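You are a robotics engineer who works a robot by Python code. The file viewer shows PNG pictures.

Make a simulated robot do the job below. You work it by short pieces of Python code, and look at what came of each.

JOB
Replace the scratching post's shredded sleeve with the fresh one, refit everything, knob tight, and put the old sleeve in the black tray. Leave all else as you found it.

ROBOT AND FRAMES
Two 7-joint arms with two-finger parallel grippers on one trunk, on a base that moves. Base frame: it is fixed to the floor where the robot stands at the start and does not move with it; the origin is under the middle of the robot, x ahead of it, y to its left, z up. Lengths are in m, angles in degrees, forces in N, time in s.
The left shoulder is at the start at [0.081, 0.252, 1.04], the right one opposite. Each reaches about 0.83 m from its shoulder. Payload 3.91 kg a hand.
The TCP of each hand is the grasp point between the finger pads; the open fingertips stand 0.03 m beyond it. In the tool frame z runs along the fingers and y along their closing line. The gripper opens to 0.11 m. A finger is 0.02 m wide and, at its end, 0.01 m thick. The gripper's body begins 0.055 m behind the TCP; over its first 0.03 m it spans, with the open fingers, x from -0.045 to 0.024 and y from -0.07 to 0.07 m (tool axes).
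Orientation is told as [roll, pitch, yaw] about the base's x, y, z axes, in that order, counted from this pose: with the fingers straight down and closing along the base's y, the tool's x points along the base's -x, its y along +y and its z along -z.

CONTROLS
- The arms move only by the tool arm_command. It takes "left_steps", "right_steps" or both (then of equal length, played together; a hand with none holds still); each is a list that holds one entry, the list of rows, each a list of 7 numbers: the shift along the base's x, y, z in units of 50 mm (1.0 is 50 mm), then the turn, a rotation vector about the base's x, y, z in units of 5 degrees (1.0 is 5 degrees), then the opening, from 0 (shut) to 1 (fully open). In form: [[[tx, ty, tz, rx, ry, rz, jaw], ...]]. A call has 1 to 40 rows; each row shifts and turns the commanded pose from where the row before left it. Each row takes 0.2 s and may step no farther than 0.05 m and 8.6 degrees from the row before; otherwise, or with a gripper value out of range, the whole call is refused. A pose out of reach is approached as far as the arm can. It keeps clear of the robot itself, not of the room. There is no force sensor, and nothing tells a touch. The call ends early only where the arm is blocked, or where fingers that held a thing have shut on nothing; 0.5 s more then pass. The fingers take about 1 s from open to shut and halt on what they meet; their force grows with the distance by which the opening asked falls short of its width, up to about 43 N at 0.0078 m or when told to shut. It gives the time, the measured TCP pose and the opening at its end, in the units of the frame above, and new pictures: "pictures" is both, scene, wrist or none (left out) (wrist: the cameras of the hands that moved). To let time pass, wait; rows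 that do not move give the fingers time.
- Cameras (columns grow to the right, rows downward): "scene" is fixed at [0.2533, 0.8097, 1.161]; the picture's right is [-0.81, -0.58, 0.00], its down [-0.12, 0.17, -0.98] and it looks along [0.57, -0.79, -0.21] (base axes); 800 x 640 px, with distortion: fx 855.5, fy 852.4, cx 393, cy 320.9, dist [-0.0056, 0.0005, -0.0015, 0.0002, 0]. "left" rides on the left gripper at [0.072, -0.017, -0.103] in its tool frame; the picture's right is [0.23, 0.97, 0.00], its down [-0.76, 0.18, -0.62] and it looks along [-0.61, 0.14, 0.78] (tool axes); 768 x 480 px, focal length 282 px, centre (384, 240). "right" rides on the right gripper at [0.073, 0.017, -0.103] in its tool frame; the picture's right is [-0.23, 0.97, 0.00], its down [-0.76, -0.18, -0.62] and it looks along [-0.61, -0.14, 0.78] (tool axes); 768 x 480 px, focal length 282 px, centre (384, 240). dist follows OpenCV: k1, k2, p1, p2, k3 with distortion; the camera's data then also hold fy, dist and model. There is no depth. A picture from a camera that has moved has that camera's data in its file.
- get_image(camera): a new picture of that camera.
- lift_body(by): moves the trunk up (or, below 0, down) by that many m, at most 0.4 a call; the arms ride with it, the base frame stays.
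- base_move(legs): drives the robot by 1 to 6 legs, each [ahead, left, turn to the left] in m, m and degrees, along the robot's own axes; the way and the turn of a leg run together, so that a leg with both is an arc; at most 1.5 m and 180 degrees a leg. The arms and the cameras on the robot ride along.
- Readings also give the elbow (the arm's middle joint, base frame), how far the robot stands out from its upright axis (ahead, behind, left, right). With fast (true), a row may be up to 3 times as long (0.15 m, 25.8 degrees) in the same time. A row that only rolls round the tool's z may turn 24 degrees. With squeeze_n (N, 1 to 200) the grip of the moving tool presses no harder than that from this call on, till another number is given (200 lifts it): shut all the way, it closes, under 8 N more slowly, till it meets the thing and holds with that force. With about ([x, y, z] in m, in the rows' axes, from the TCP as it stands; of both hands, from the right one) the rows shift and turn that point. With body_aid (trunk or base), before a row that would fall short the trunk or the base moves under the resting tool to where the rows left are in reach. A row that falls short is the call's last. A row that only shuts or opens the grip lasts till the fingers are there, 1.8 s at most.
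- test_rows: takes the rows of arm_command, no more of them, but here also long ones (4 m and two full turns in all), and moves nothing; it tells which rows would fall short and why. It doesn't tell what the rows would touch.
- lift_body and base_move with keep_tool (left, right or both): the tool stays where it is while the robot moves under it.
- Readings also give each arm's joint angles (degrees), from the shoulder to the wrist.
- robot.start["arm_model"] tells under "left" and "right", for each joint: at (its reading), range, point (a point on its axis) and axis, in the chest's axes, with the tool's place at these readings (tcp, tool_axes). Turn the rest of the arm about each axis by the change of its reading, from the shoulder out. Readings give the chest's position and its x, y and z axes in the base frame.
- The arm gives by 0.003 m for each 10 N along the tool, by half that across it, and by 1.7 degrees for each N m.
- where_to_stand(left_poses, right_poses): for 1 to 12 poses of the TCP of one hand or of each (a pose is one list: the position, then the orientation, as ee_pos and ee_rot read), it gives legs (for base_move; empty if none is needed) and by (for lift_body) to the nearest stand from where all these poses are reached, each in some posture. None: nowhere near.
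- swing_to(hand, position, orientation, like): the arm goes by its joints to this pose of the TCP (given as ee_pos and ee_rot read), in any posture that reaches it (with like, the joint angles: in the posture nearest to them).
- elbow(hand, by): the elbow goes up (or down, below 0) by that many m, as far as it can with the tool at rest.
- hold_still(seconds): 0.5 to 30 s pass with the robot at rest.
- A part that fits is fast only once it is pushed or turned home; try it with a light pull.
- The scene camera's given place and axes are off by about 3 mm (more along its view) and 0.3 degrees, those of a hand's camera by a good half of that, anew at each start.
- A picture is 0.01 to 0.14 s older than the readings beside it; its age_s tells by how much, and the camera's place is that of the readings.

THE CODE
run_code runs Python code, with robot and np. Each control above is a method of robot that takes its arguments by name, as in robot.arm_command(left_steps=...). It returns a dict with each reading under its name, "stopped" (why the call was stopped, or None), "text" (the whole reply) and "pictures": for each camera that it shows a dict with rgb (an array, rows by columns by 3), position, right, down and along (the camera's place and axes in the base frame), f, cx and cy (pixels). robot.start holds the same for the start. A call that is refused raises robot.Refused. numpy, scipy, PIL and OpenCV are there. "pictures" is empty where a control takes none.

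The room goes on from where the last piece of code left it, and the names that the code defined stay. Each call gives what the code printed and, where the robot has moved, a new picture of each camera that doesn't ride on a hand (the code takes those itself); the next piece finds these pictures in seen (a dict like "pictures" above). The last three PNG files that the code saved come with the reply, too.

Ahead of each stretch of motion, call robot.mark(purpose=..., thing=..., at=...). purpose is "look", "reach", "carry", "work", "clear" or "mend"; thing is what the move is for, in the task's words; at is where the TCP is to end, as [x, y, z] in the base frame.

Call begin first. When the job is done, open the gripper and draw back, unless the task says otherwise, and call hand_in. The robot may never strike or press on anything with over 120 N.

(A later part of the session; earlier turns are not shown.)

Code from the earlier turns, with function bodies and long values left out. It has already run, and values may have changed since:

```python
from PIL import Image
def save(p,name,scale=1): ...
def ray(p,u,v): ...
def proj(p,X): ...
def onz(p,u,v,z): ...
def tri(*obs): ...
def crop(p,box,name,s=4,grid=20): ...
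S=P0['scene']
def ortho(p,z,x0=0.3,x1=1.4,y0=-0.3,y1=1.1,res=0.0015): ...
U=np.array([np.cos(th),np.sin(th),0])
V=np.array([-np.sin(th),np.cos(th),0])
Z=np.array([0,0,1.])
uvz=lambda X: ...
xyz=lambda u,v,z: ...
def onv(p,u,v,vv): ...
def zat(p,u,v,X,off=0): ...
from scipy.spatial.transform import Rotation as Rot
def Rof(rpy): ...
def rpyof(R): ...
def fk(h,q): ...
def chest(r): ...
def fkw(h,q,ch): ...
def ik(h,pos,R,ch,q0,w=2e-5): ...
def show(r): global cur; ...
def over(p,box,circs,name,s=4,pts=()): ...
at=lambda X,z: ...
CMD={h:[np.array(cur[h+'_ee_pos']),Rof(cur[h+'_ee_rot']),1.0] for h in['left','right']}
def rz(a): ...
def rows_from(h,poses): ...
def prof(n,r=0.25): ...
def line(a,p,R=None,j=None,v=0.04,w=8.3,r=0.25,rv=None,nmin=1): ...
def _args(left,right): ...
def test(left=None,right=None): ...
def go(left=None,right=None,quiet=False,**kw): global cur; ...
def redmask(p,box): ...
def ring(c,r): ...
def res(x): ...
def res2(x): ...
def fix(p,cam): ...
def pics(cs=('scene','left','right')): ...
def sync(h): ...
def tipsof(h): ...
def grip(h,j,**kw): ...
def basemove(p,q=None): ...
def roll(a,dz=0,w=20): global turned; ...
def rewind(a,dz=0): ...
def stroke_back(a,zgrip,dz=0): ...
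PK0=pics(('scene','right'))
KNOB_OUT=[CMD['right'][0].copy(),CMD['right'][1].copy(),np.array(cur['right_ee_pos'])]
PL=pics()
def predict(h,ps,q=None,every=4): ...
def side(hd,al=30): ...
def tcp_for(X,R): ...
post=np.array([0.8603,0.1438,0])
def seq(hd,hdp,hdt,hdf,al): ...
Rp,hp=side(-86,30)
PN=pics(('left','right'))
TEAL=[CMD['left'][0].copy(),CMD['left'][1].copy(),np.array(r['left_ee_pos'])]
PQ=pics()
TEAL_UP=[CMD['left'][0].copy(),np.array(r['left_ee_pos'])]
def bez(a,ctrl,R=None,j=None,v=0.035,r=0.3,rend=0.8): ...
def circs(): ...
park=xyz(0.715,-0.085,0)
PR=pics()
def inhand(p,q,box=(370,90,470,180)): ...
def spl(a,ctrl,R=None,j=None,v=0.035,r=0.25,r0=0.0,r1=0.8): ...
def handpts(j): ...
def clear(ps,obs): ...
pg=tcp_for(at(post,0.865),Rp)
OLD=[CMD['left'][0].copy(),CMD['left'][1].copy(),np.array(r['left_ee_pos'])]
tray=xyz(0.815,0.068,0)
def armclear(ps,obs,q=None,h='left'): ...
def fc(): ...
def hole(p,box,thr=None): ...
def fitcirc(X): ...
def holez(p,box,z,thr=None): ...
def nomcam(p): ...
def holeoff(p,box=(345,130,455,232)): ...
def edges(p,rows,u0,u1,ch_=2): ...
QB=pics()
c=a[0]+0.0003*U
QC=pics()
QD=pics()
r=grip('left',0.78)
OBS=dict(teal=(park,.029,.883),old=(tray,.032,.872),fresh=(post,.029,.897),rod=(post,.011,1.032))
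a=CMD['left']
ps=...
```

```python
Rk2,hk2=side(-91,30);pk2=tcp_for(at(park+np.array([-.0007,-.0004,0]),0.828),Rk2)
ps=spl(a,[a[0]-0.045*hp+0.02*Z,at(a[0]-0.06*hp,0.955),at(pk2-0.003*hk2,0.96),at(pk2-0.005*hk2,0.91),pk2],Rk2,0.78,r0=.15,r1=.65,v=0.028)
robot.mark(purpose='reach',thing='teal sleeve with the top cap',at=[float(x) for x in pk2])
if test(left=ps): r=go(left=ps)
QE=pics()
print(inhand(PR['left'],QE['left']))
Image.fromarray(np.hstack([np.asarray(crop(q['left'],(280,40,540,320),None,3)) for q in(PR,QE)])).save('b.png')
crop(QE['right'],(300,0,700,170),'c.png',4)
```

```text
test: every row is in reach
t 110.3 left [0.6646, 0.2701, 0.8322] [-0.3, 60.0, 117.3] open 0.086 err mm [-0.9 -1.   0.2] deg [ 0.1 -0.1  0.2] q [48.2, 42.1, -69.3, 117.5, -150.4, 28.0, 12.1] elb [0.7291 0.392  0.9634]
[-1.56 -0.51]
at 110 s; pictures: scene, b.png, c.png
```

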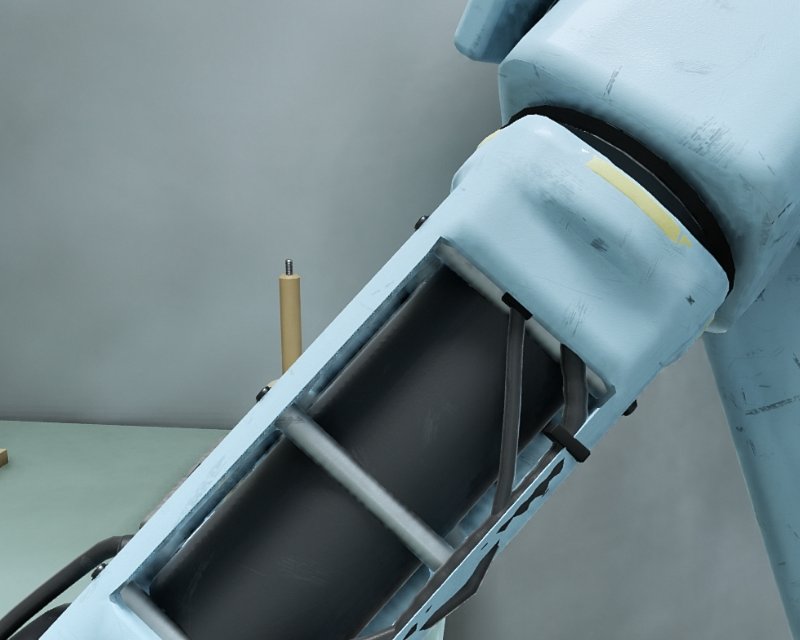

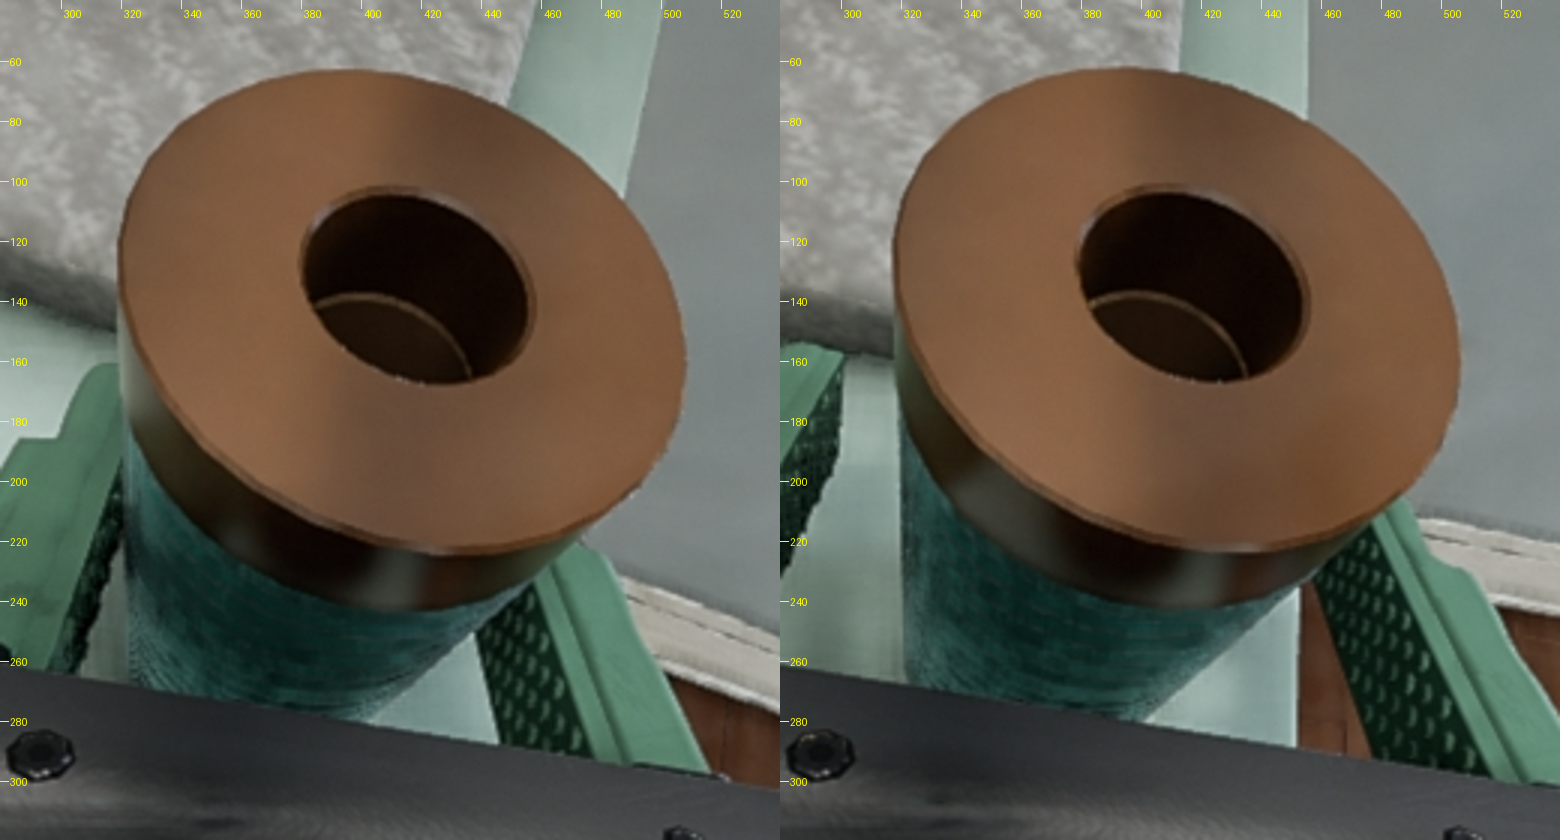

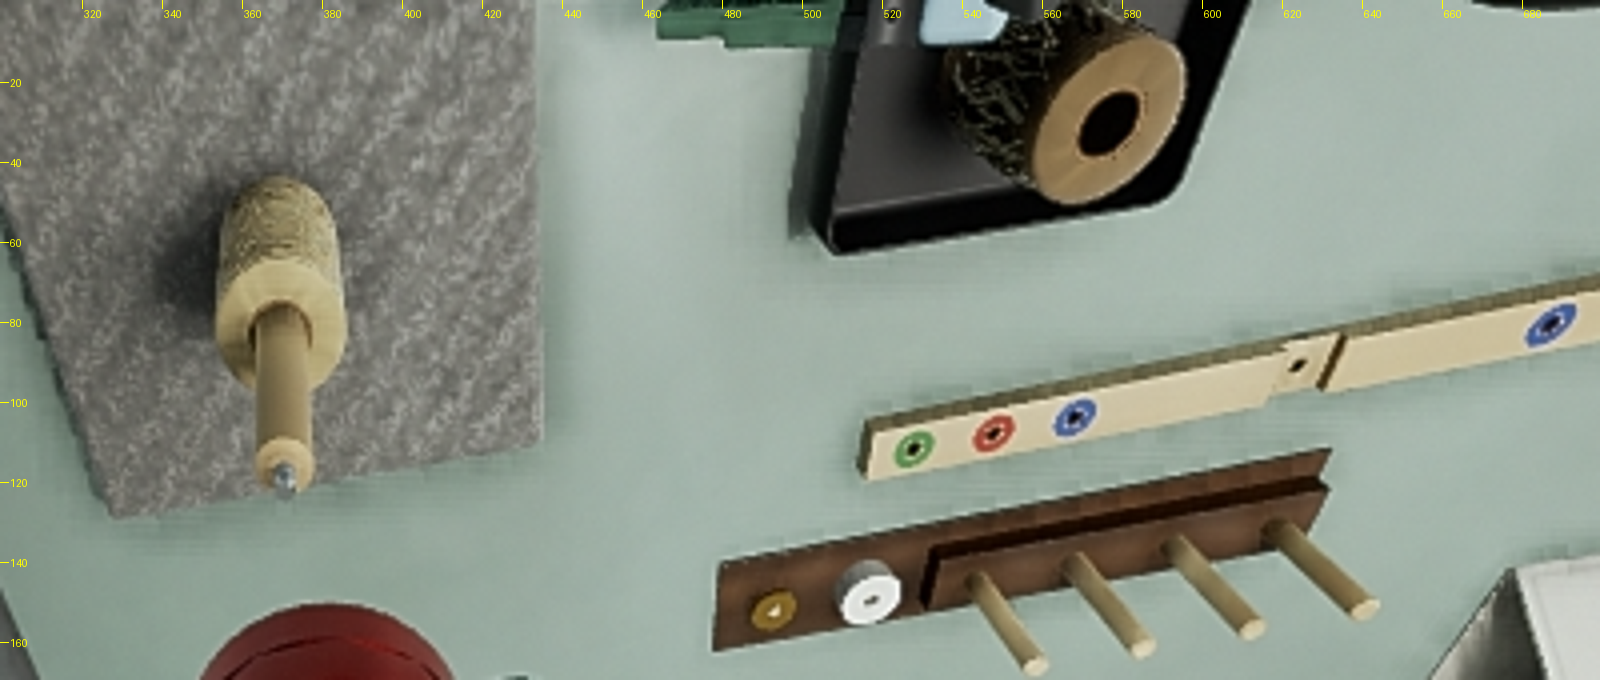

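```python
r=grip('left',0)
robot.mark(purpose='carry',thing='teal sleeve with the top cap',at=[float(x) for x in TEAL[0]])
up=TEAL_UP[0]-0.0002*U-0.0005*V
ps=bez(CMD['left'],[at(pk2,1.05),at(up+0.65*(pk2-up),up[2]+0.012),up],Rp)
if r['left_opening']<0.06 and test(left=ps): r=go(left=ps)
QF=pics();print(inhand(PQ['left'],QF['left']))
Image.fromarray(np.hstack([np.asarray(crop(q['left'],(280,40,540,320),None,3)) for q in(PQ,QF)])).save('c.png')
Image.fromarray(np.hstack([np.asarray(crop(q['right'],(335,45,405,155),None,8,10)) for q in(PQ,QF)])).save('b.png')
print('hand in right cam',inhand(PQ['right'],QF['right'],(340,100,420,150)),'base',inhand(PQ['right'],QF['right'],(300,60,340,140)))
```

```text
t 111.9 left [0.6646, 0.2703, 0.832] [-0.4, 60.1, 117.4] open 0.057 err mm [-0.9 -0.8  0. ] deg [ 0.  -0.2  0.3] q [48.1, 42.1, -69.3, 117.5, -150.4, 27.9, 12.1] elb [0.7291 0.392  0.9634]
test: every row is in reach
t 115.5 left [0.8579, 0.148, 1.1205] [0.0, 60.1, 122.5] open 0.057 err mm [ 1.3 -1.1 -0.5] deg [-0.1 -0.1  0.1] q [89.7, 12.3, -57.9, 90.9, -122.8, 56.9, 11.0] elb [0.8148 0.1688 1.0936]
[-0.41  0.72]
hand in right cam [-1.5   0.15] base [ 0.04 -0.06]
at 116 s; pictures: scene, c.png, b.png
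```

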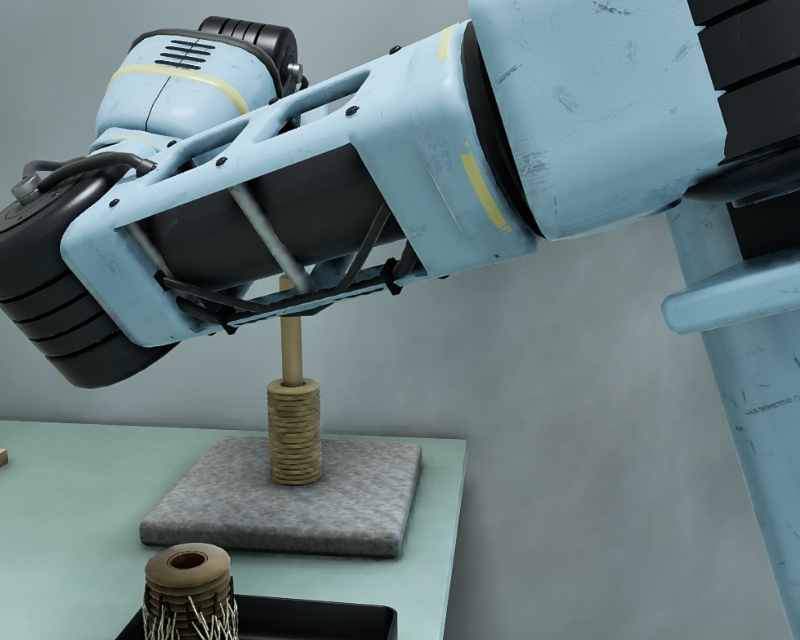

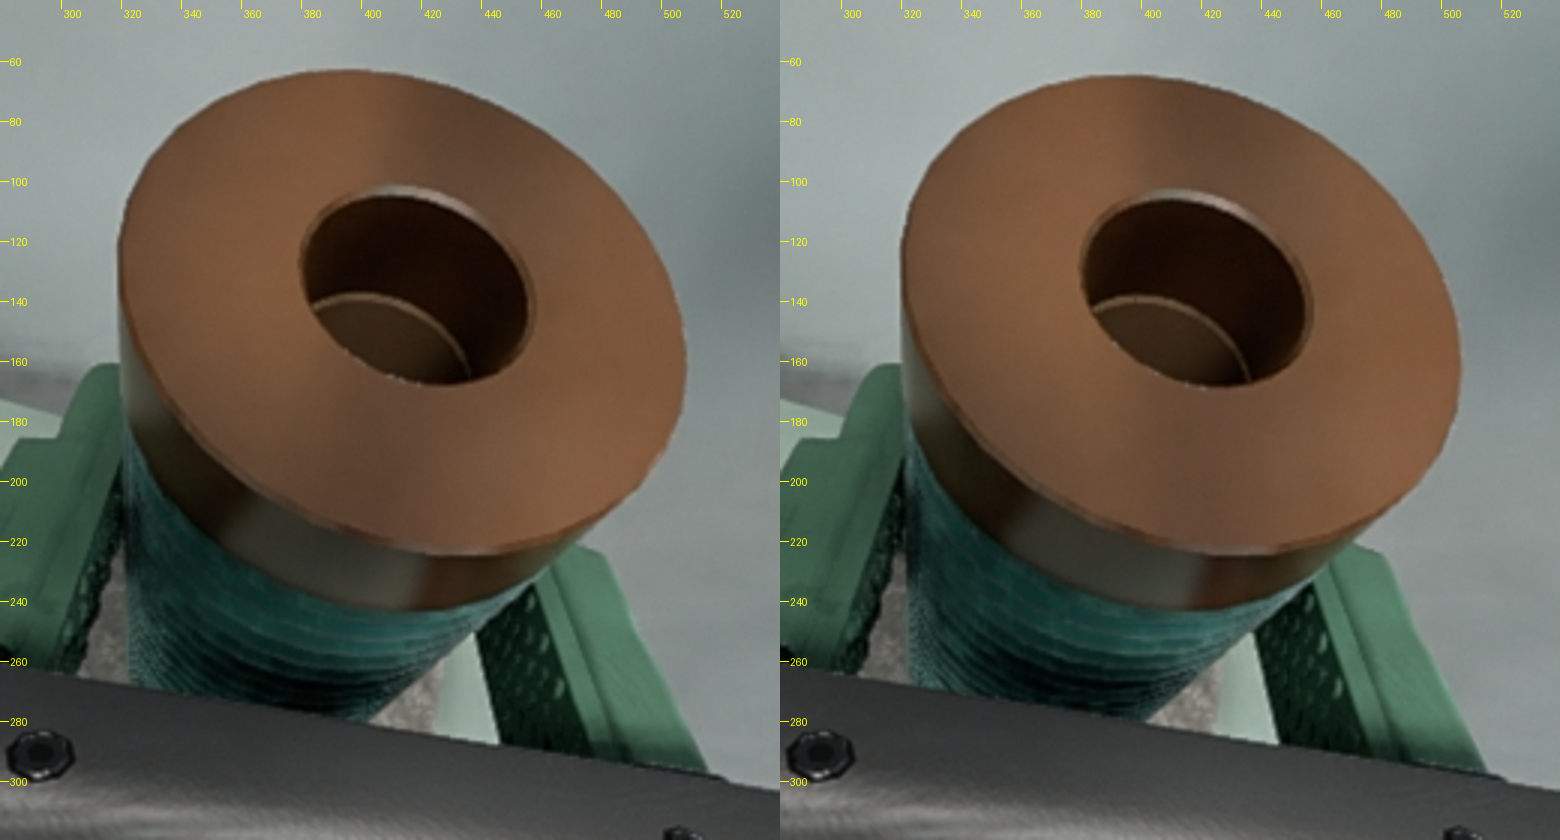

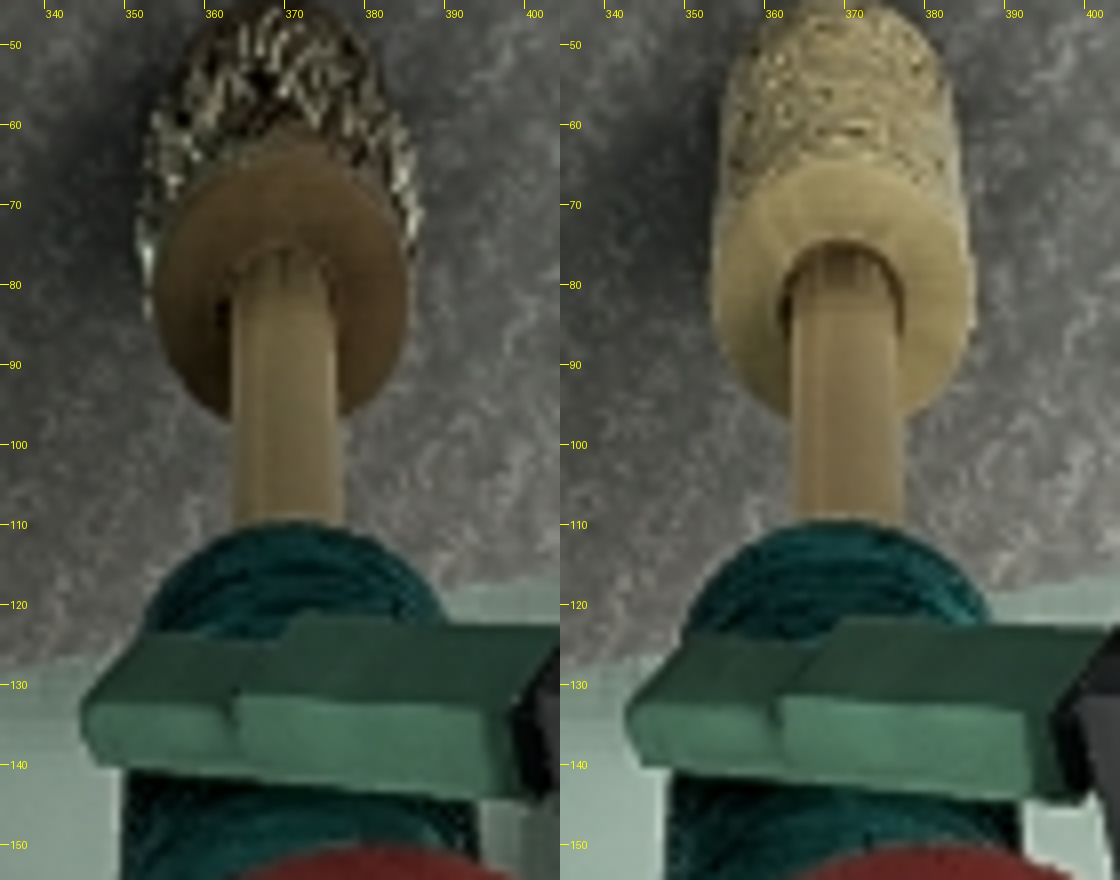

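```python
a=CMD['left'];c=a[0]+0.0017*V
ps=[[c-0.006*Z,a[1],0]];ps+=line(ps[-1],c-0.048*Z,v=0.008,r=0.1)
r=go(left=ps)
QG=pics();sh=inhand(QF['left'],QG['left']);print(sh)
if np.abs(sh).max()<1 and abs(r['left_ee_pos'][2]-CMD['left'][0][2])<0.003:
    r=go(left=line(CMD['left'],at(c,TEAL[0][2]+0.016),v=0.018,r=0.2))
QH=pics();print(inhand(QF['left'],QH['left']));basemove(QH['scene'])
Image.fromarray(np.hstack([np.asarray(crop(q['left'],(280,40,540,320),None,3)) for q in(QG,QH)])).save('c.png')
```

```text
t 117.3 left [0.8559, 0.1503, 1.0738] [-0.5, 60.4, 122.1] open 0.057 err mm [ 0.1 -0.3  0.8] deg [-0.2 -0.4  0.1] q [84.4, 13.6, -59.6, 91.9, -126.4, 52.6, 10.2] elb [0.8077 0.1829 1.0626]
[-0.04  0.  ]
t 118.9 left [0.8561, 0.1507, 0.9854] [-0.1, 60.1, 122.5] open 0.057 err mm [0.3 0.1 0.4] deg [-0.1 -0.1  0.2] q [76.5, 13.8, -62.6, 88.1, -130.1, 44.2, 6.2] elb [0.7916 0.1941 1.0214]
[-0.02 -0.14]
base shift px [array([ 0.92, -0.07,  0.56]), array([ 1.12, -1.06,  0.96]), array([-0.68, -0.76,  0.95])]
at 119 s; pictures: scene, c.png
```

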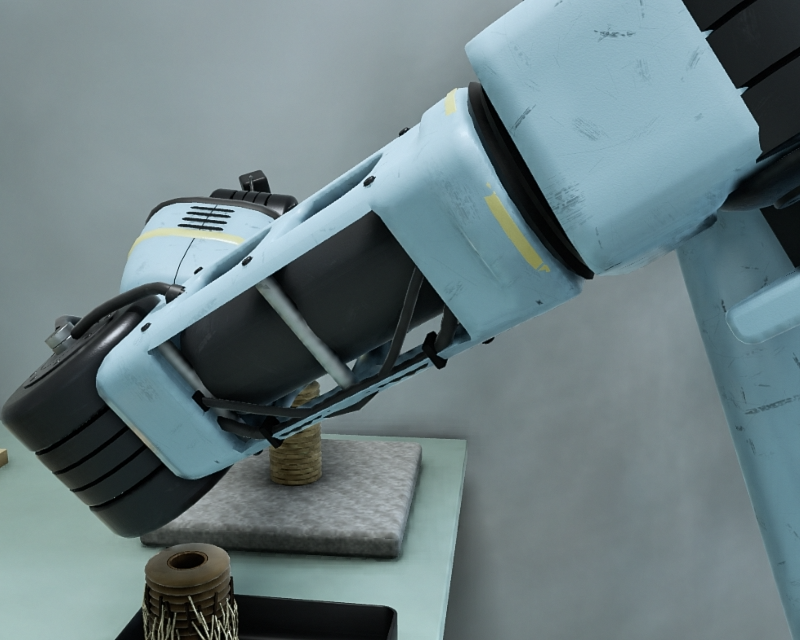

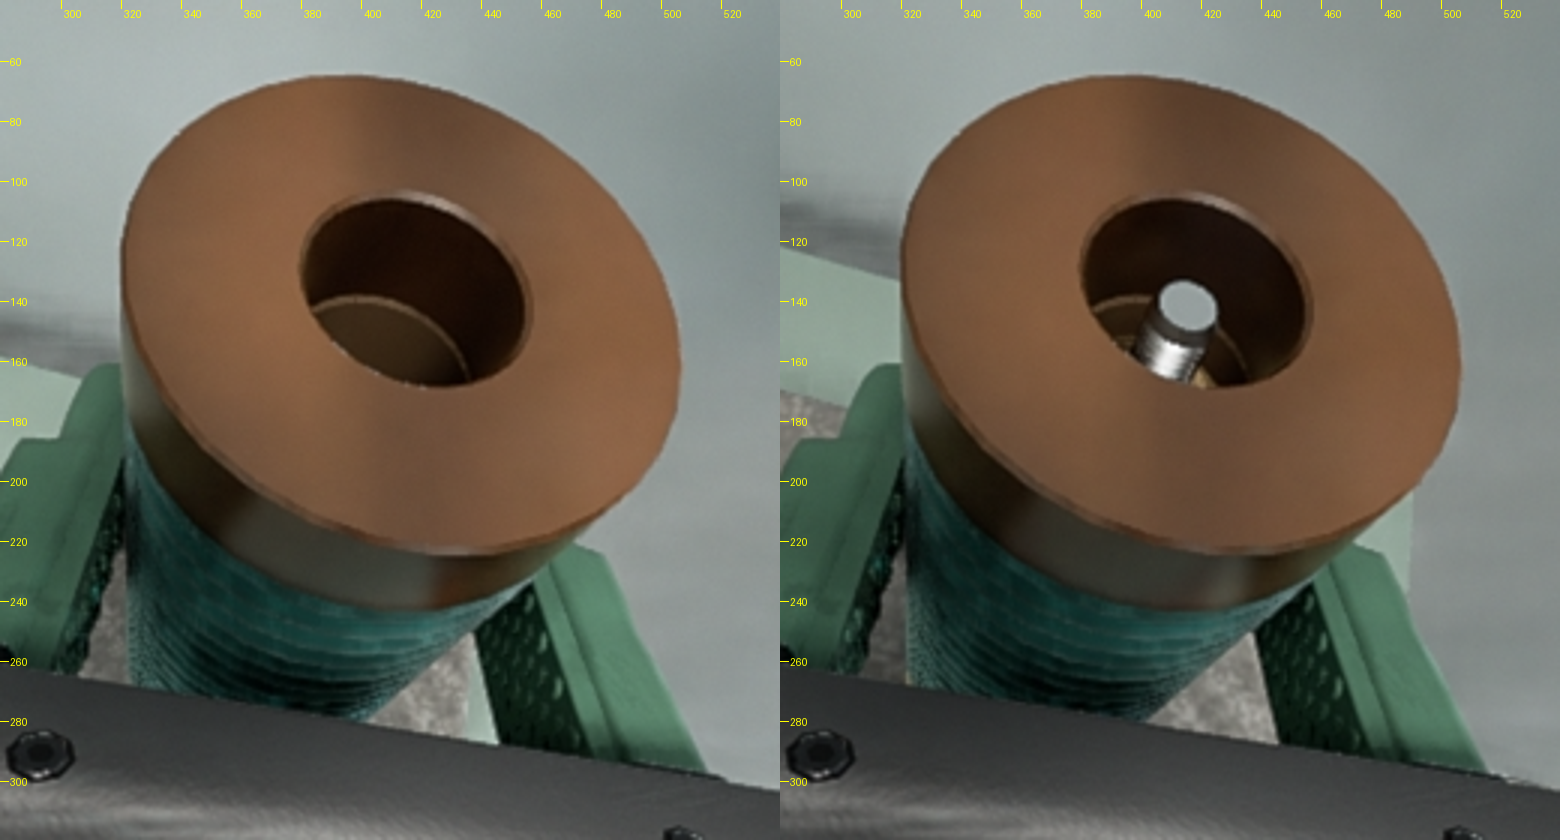

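```python
r=go(left=line(CMD['left'],at(c,TEAL[0][2]-0.0005),v=0.006))
QI0=pics(('left',))
robot.mark(purpose='clear',thing='teal sleeve with the top cap',at=[float(x) for x in xyz(0.88,-0.02,1.15)])
r=grip('left',0.8)
QI=pics()
Image.fromarray(np.hstack([np.asarray(crop(q['left'],(300,40,520,320),None,2)) for q in(PN,QI0,QI)])).save('c.png')
a=CMD['left']
Rh,hh=side(-92,48)
pl=spl(a,[a[0]-0.09*hp+0.015*Z,xyz(0.89,-0.03,1.15)],Rh,1.0,r0=0.3,r1=1,v=0.04)
clear(pl,dict(post=(post,.029,1.02),old=OBS['old']));predict('left',pl,every=3)
test(left=pl)
```

```text
t 120.1 left [0.8562, 0.1513, 0.9691] [-0.1, 60.2, 122.5] open 0.057 err mm [0.4 0.7 0.6] deg [-0.1 -0.1  0.2] q [75.1, 13.7, -63.1, 87.0, -130.6, 42.5, 5.1] elb [0.7845 0.1923 1.0121]
t 120.9 left [0.854, 0.1512, 0.9679] [-0.1, 60.0, 122.6] open 0.0881 err mm [-1.8  0.6 -0.6] deg [ 0.  -0.   0.3] q [75.1, 13.9, -63.1, 87.2, -130.7, 42.6, 5.2] elb [0.784  0.1953 1.0151]
post [ 15  15  32  57  86 119 153 189 216 229]
old [181 176 175 182 198 210 230 245 255 260]
2 [  74.   26.  -60.  102. -127.   47.    8.] e 0.0000 elb [0.802 0.263 1.021] wr [ 0.819 -0.036  1.095]
5 [  82.   39.  -55.  111. -108.   60.    2.] e 0.0000 elb [0.827 0.326 1.078] wr [0.852 0.038 1.187]
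8 [ 92.  45. -50. 108. -90.  76.  -6.] e 0.0000 elb [0.836 0.357 1.132] wr [0.89  0.091 1.279]
9 [ 93.  46. -49. 107. -89.  78.  -7.] e 0.0000 elb [0.837 0.359 1.139] wr [0.894 0.097 1.291]
test: every row is in reach
at 121 s; pictures: scene, c.png
```

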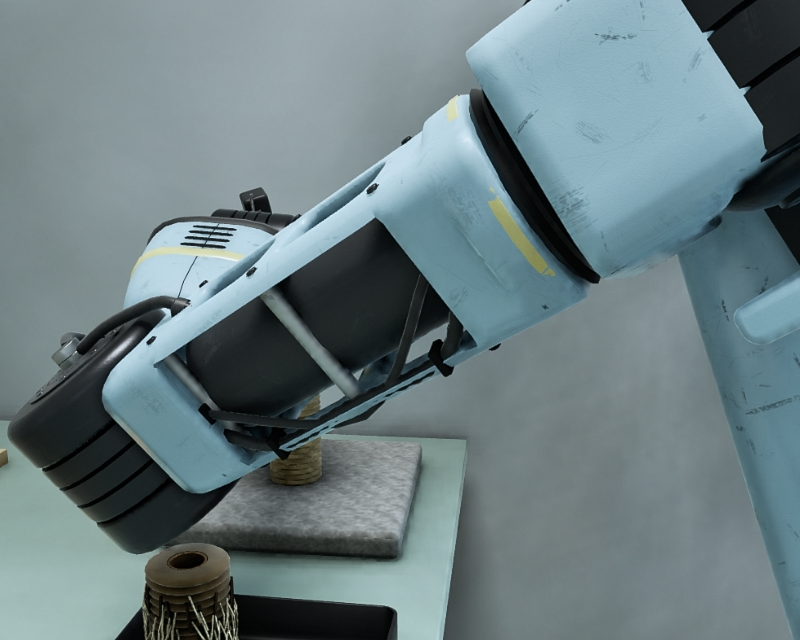

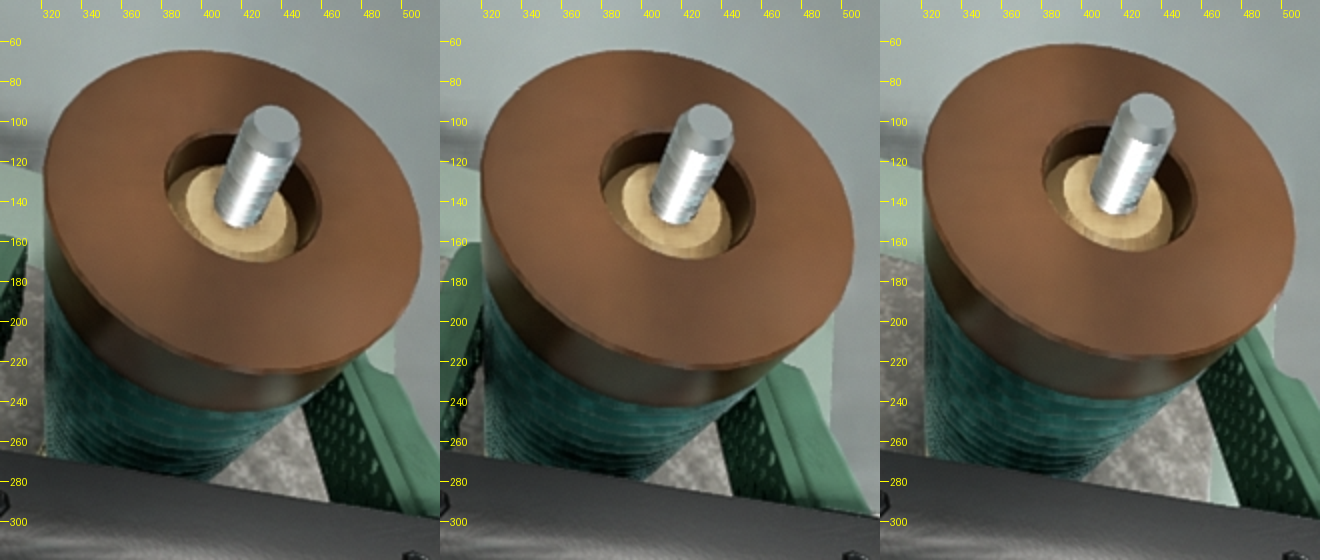

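```python
a=CMD['left']
for z,hd,al in[(1.17,-115,25),(1.21,-115,28)]:
    Rh,hh=side(hd,al)
    pl=spl(a,[a[0]-0.10*hp+0.015*Z,xyz(0.9,-0.15,1.08),xyz(0.97,-0.12,z)],Rh,1.0,r0=0.25,r1=1,v=0.04)
    clear(pl,dict(post=(post,.029,1.02)));predict('left',pl,every=4)
test(left=pl)
Image.fromarray(np.hstack([np.asarray(crop(q['right'],(330,140,436,256),None,5,10)) for q in(PK0,PL,QI)])).save('a.png')
```

```text
post [ 15  17  36  58  72  97 128 162 189 203]
3 [  75.   32.  -58.  103. -113.   46.   -4.] e 0.0000 elb [0.811 0.294 1.035] wr [ 0.849 -0.003  1.109]
7 [ 88.  28. -44.  74. -74.  71. -47.] e 0.0000 elb [0.837 0.261 1.099] wr [1.002 0.03  1.22 ]
9 [ 95.  24. -42.  61. -70.  81. -55.] e 0.0000 elb [0.842 0.238 1.131] wr [1.043 0.036 1.25 ]
post [ 15  16  34  55  69  93 122 155 191 217 230]
3 [  75.   31.  -58.  104. -117.   46.   -0.] e 0.0000 elb [0.81  0.292 1.034] wr [ 0.842 -0.006  1.108]
7 [ 89.  29. -46.  80. -79.  68. -39.] e 0.0000 elb [0.838 0.267 1.103] wr [0.979 0.024 1.232]
10 [101.  23. -43.  58. -71.  84. -52.] e 0.0000 elb [0.846 0.228 1.163] wr [1.041 0.032 1.299]
test: every row is in reach
at 121 s; pictures: scene, a.png
```

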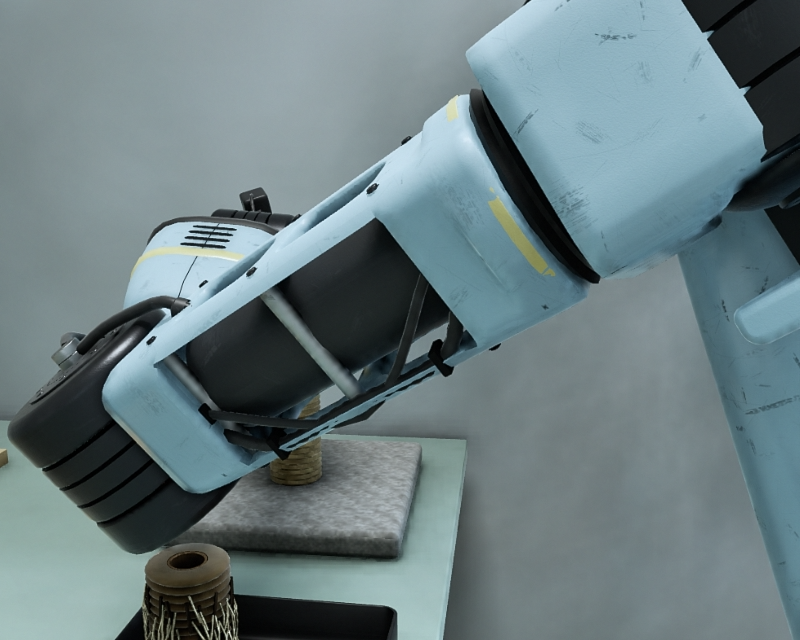

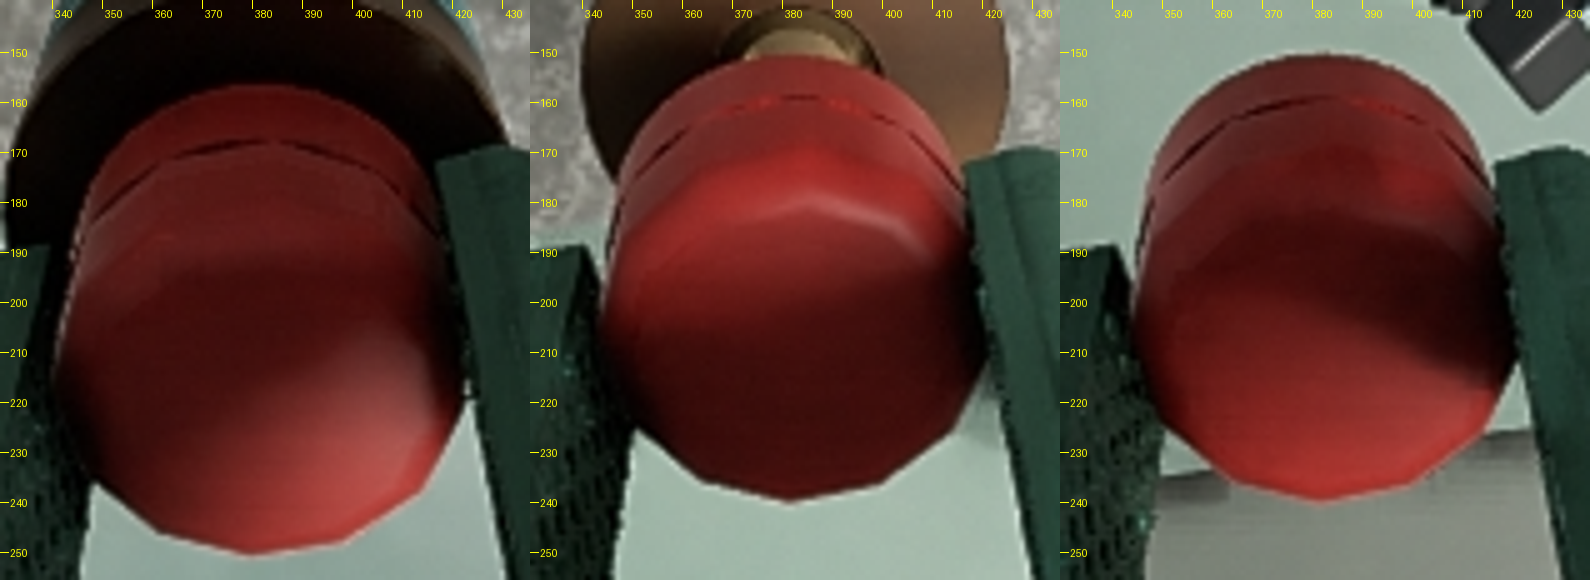

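```python
tocam=-at(S['along'],0);tocam=at(S['position']-post,0);tocam/=np.linalg.norm(tocam);sr=np.cross(-tocam,Z)
n=Z+np.tan(np.radians(3.2))*tocam+np.tan(np.radians(1.8))*sr;n/=np.linalg.norm(n)
dR=Rot.from_rotvec(np.cross(n,Z)).as_matrix()
p0=at(KNOB_OUT[0],1.086);b0=p0-0.044*Z
ptg=b0+0.0007*tocam+dR@(p0-b0);Rtg=dR@KNOB_OUT[1]
pl=spl(a,[a[0]-0.10*hp+0.015*Z,xyz(0.9,-0.15,1.08),xyz(0.97,-0.11,1.22)],Rh,1.0,r0=0.25,r1=1,v=0.036)
b=CMD['right']
pr=[b]*3+spl(b,[at(b[0]+0.6*(ptg-b[0]),1.25),at(ptg,1.15),ptg],Rtg,v=0.028,r=0.3)
print(len(pl),len(pr),ptg,rpyof(Rtg))
robot.mark(purpose='carry',thing='knob',at=[float(x) for x in at(ptg,1.068)])
if test(left=pl,right=pr): r=go(left=pl,right=pr)
QJ=pics()
crop(QJ['scene'],(240,195,340,305),'a.png',9,10);save(QJ['left'],'b.png',2);crop(QJ['right'],(300,90,470,260),'c.png',5)
```

```text
13 16 [0.8619 0.1435 1.0859] [ 2.8235  2.3411 32.0577]
test: every row is in reach
t 124.5 left [0.9061, 0.3635, 1.2212] [-0.4, 61.9, 93.0] open 0.1093 err mm [ 0.5 -1.1  1.2] deg [ 0.1 -0.2 -0. ] q [102.7, 25.6, -46.3, 59.3, -67.2, 83.5, -51.9] elb [0.8491 0.2414 1.1733]
t 124.5 right [0.8611, 0.1434, 1.0867] [2.9, 2.0, 32.1] open 0.038 err mm [-0.8 -0.1  0.8] deg [ 0.2 -0.2  0. ] q [119.8, 14.5, -91.6, 62.4, -78.9, 96.1, -163.7] elb [ 0.5344 -0.3677  1.2449]
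at 125 s; pictures: scene, a.png, b.png, c.png
```

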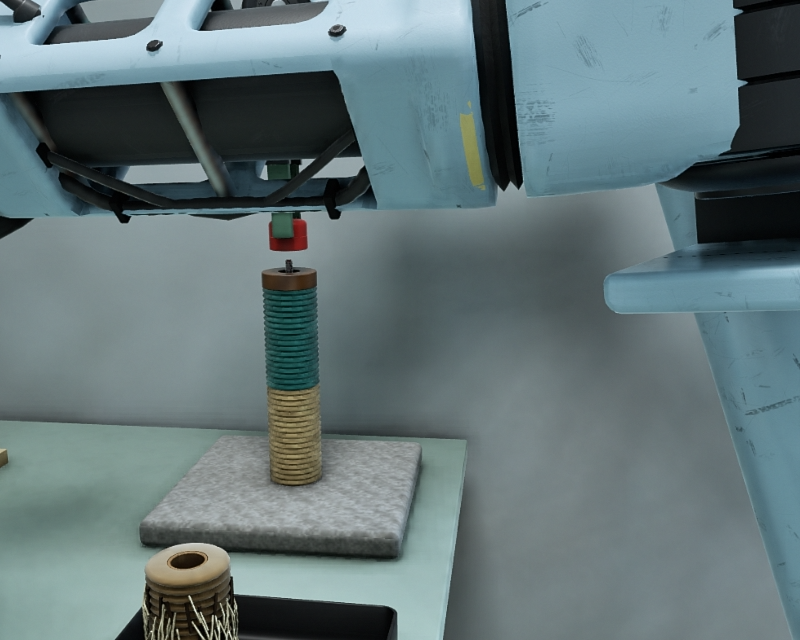

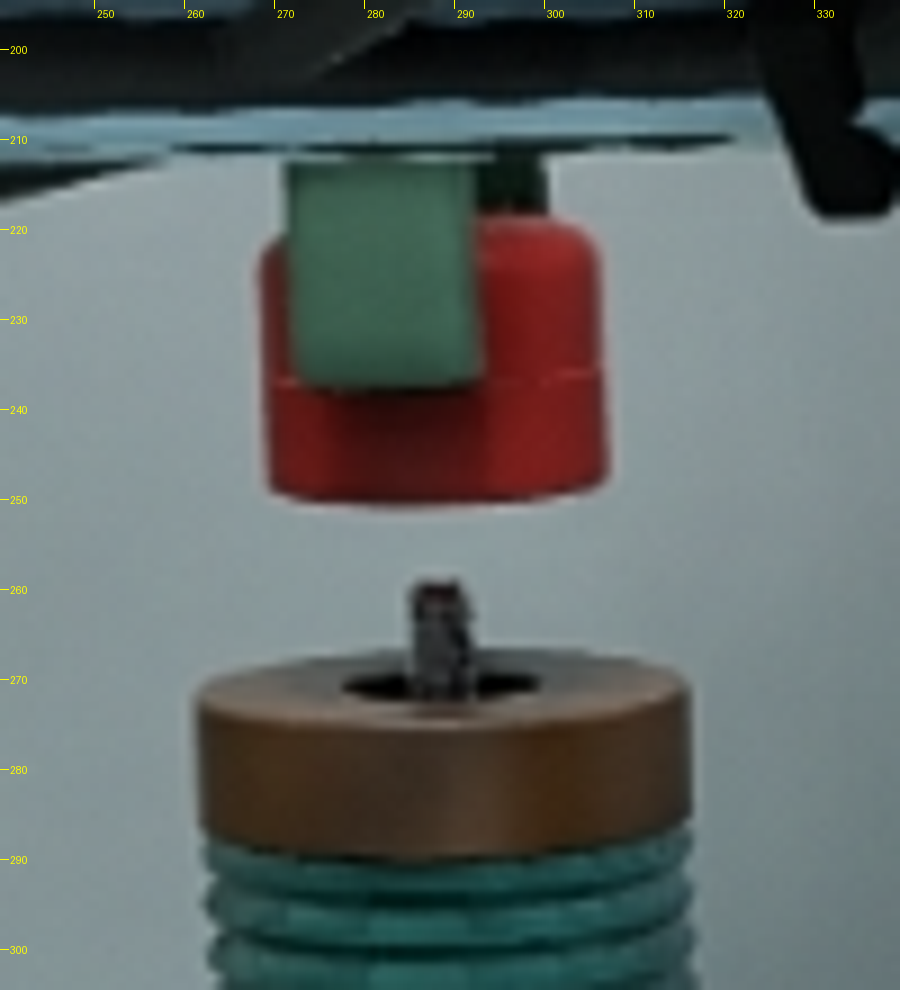

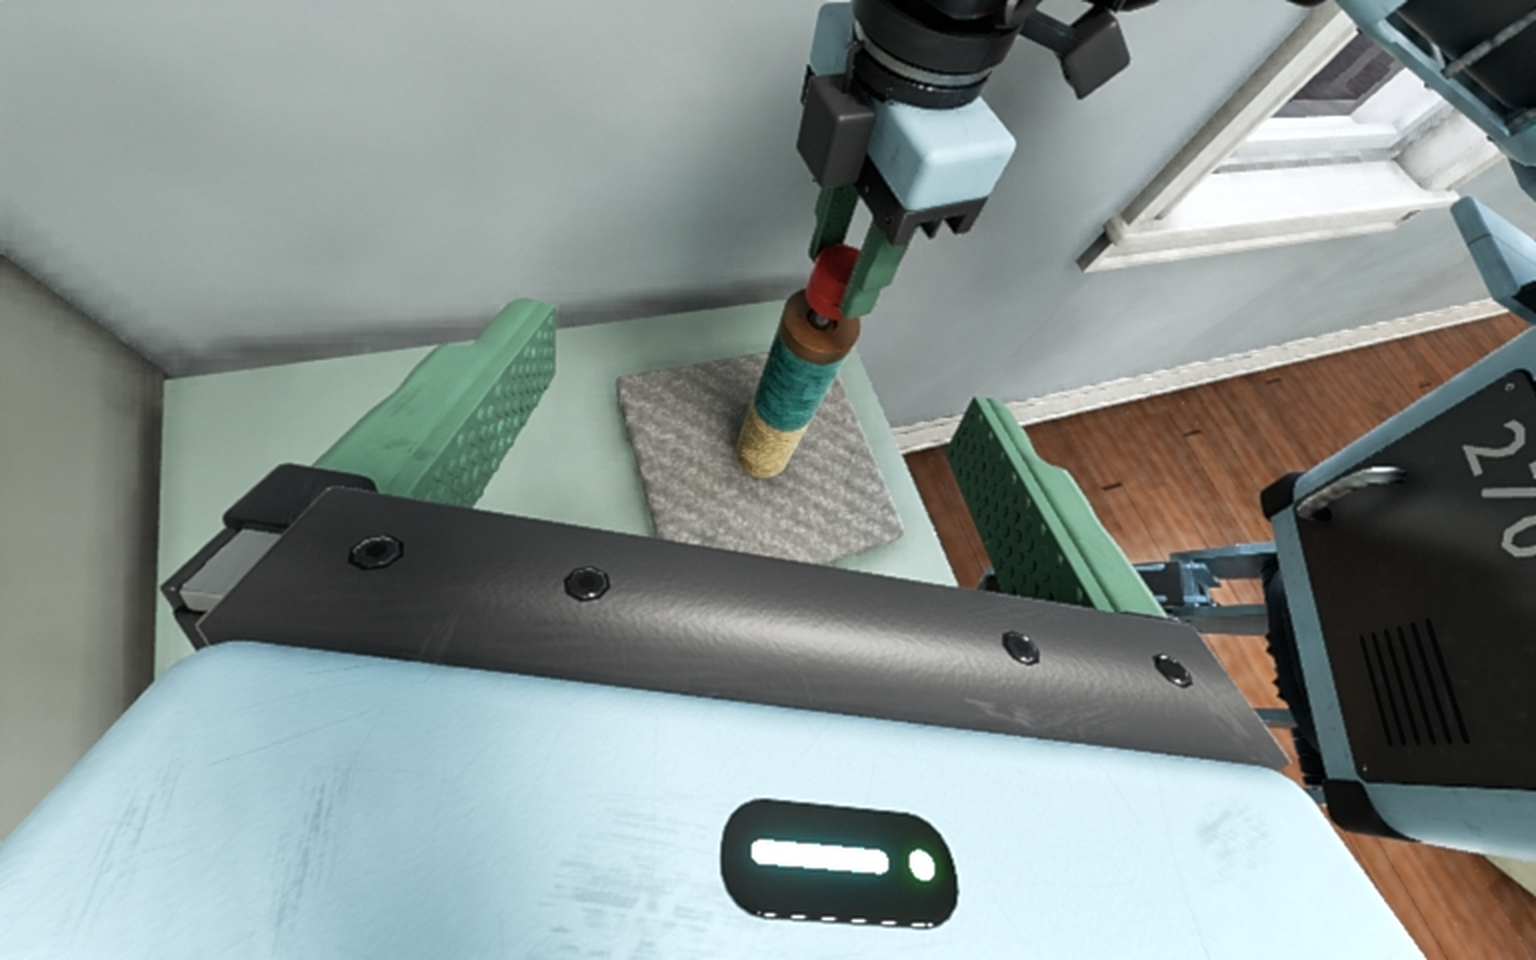

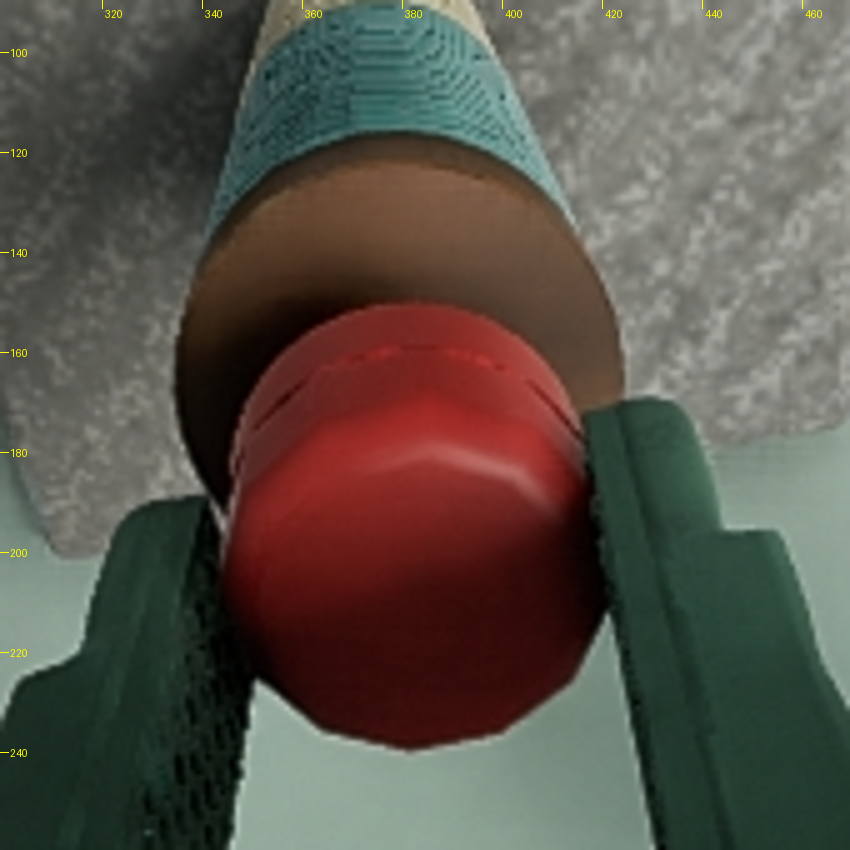

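```python
r=go(right=line(CMD['right'],CMD['right'][0]-0.0165*Z,v=0.005))
QK=pics(('scene','right'))
Image.fromarray(np.hstack([np.asarray(crop(p['scene'],(250,215,330,295),None,8,10)) for p in(PK0,QK)])).save('a.png')
Image.fromarray(np.hstack([np.asarray(crop(p['right'],(310,110,460,260),None,4)) for p in(QJ,QK)])).save('b.png');basemove(QK['scene'])
```

```text
t 125.6 right [0.863, 0.1449, 1.0704] [2.9, 2.3, 32.0] open 0.038 err mm [1.1 1.4 1. ] deg [ 0.1  0.  -0.1] q [118.4, 14.6, -92.1, 62.8, -79.7, 94.7, -163.6] elb [ 0.5363 -0.3705  1.2408]
base shift px [array([ 0.98, -0.2 ,  0.75]), array([ 1.17, -1.07,  0.93]), array([-0.64, -0.76,  0.96])]
at 126 s; pictures: scene, a.png, b.png
```

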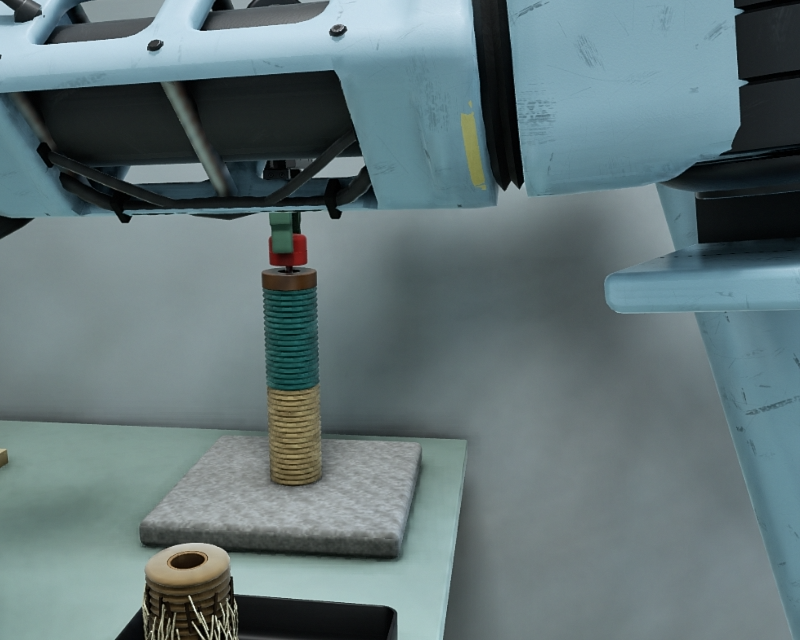

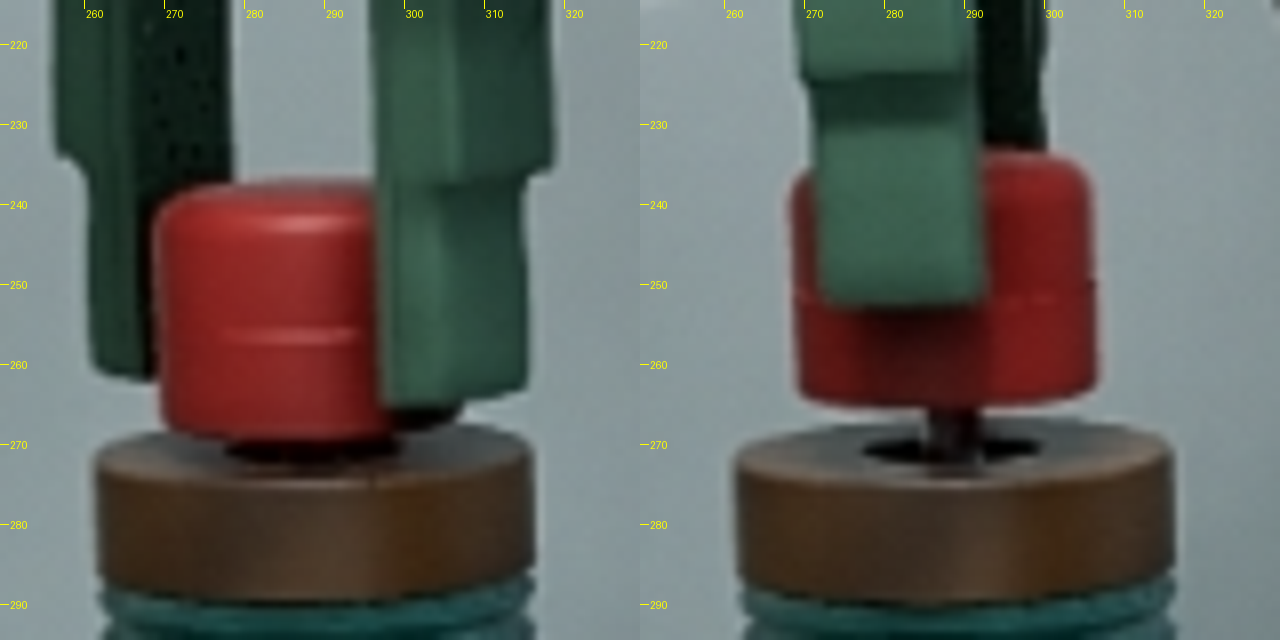

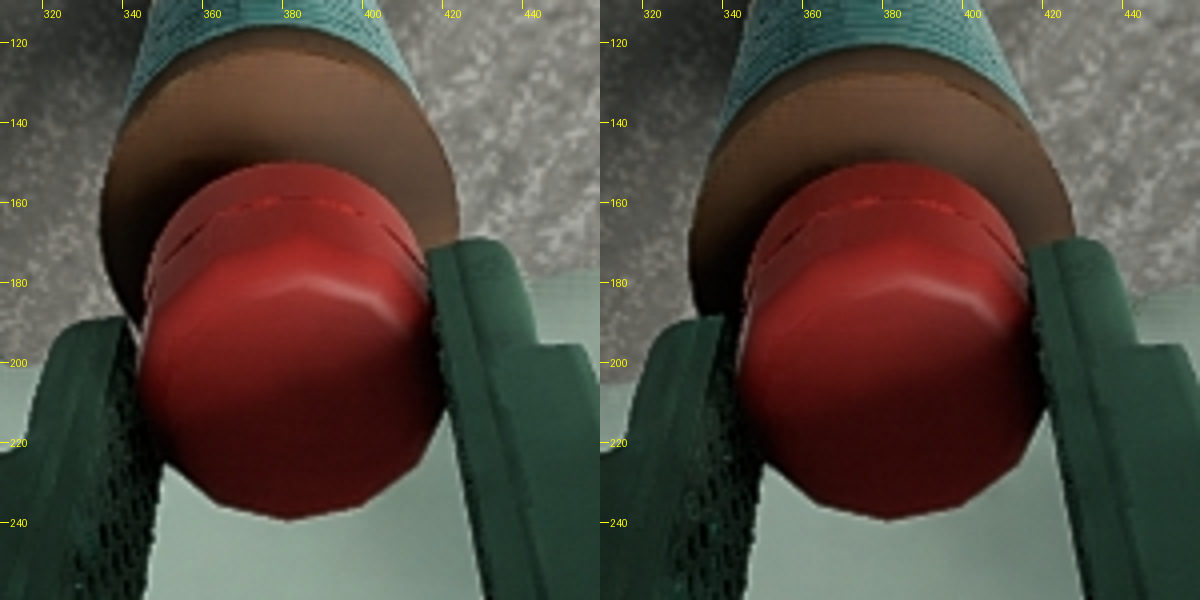

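```python
robot.mark(purpose='work',thing='knob',at=[0.861,0.144,1.064])
off=at(dR@(0.044*Z),0)+0.0007*tocam
a=CMD['right'];p=a[0]-0.0045*Z+0.0005*sr
axis=p-off
def cone(a,ang,dz,w=8.4):
    out=[];n=int(np.ceil(abs(ang)/w*1.12))
    for k in prof(n,0.1):
        Rk_=rz(ang*k);out.append([axis+Rk_@(a[0]-axis)+dz*k*Z,Rk_@a[1],0])
    return out
print(axis,off)
ps=[[(a[0]+p)/2,a[1],0],[p,a[1],0]];ps+=cone(ps[-1],-150,-0.0007)
r=go(right=ps);screwed=150
QL=pics(('scene','right'))
Image.fromarray(np.hstack([np.asarray(crop(p['scene'],(250,215,330,295),None,8,10)) for p in(PK0,QL)])).save('a.png')
Image.fromarray(np.hstack([np.asarray(crop(p['right'],(310,110,460,260),None,4)) for p in(QK,QL)])).save('b.png');basemove(QL['scene'])
```

```text
[0.8593 0.1436 1.0649] [ 0.0022 -0.0004  0.    ]
t 130.5 right [0.8573, 0.1439, 1.0669] [3.1, 2.2, -117.7] open 0.038 err mm [0.1 1.1 2.7] deg [-0.3 -0.2  0.2] q [124.6, 17.6, -102.4, 72.8, -77.4, 83.9, -8.8] elb [ 0.5211 -0.3812  1.2681]
base shift px [array([ 0.96, -0.12,  0.77]), array([ 1.2 , -1.02,  0.91]), array([-0.68, -0.76,  0.96])]
at 130 s; pictures: scene, a.png, b.png
```

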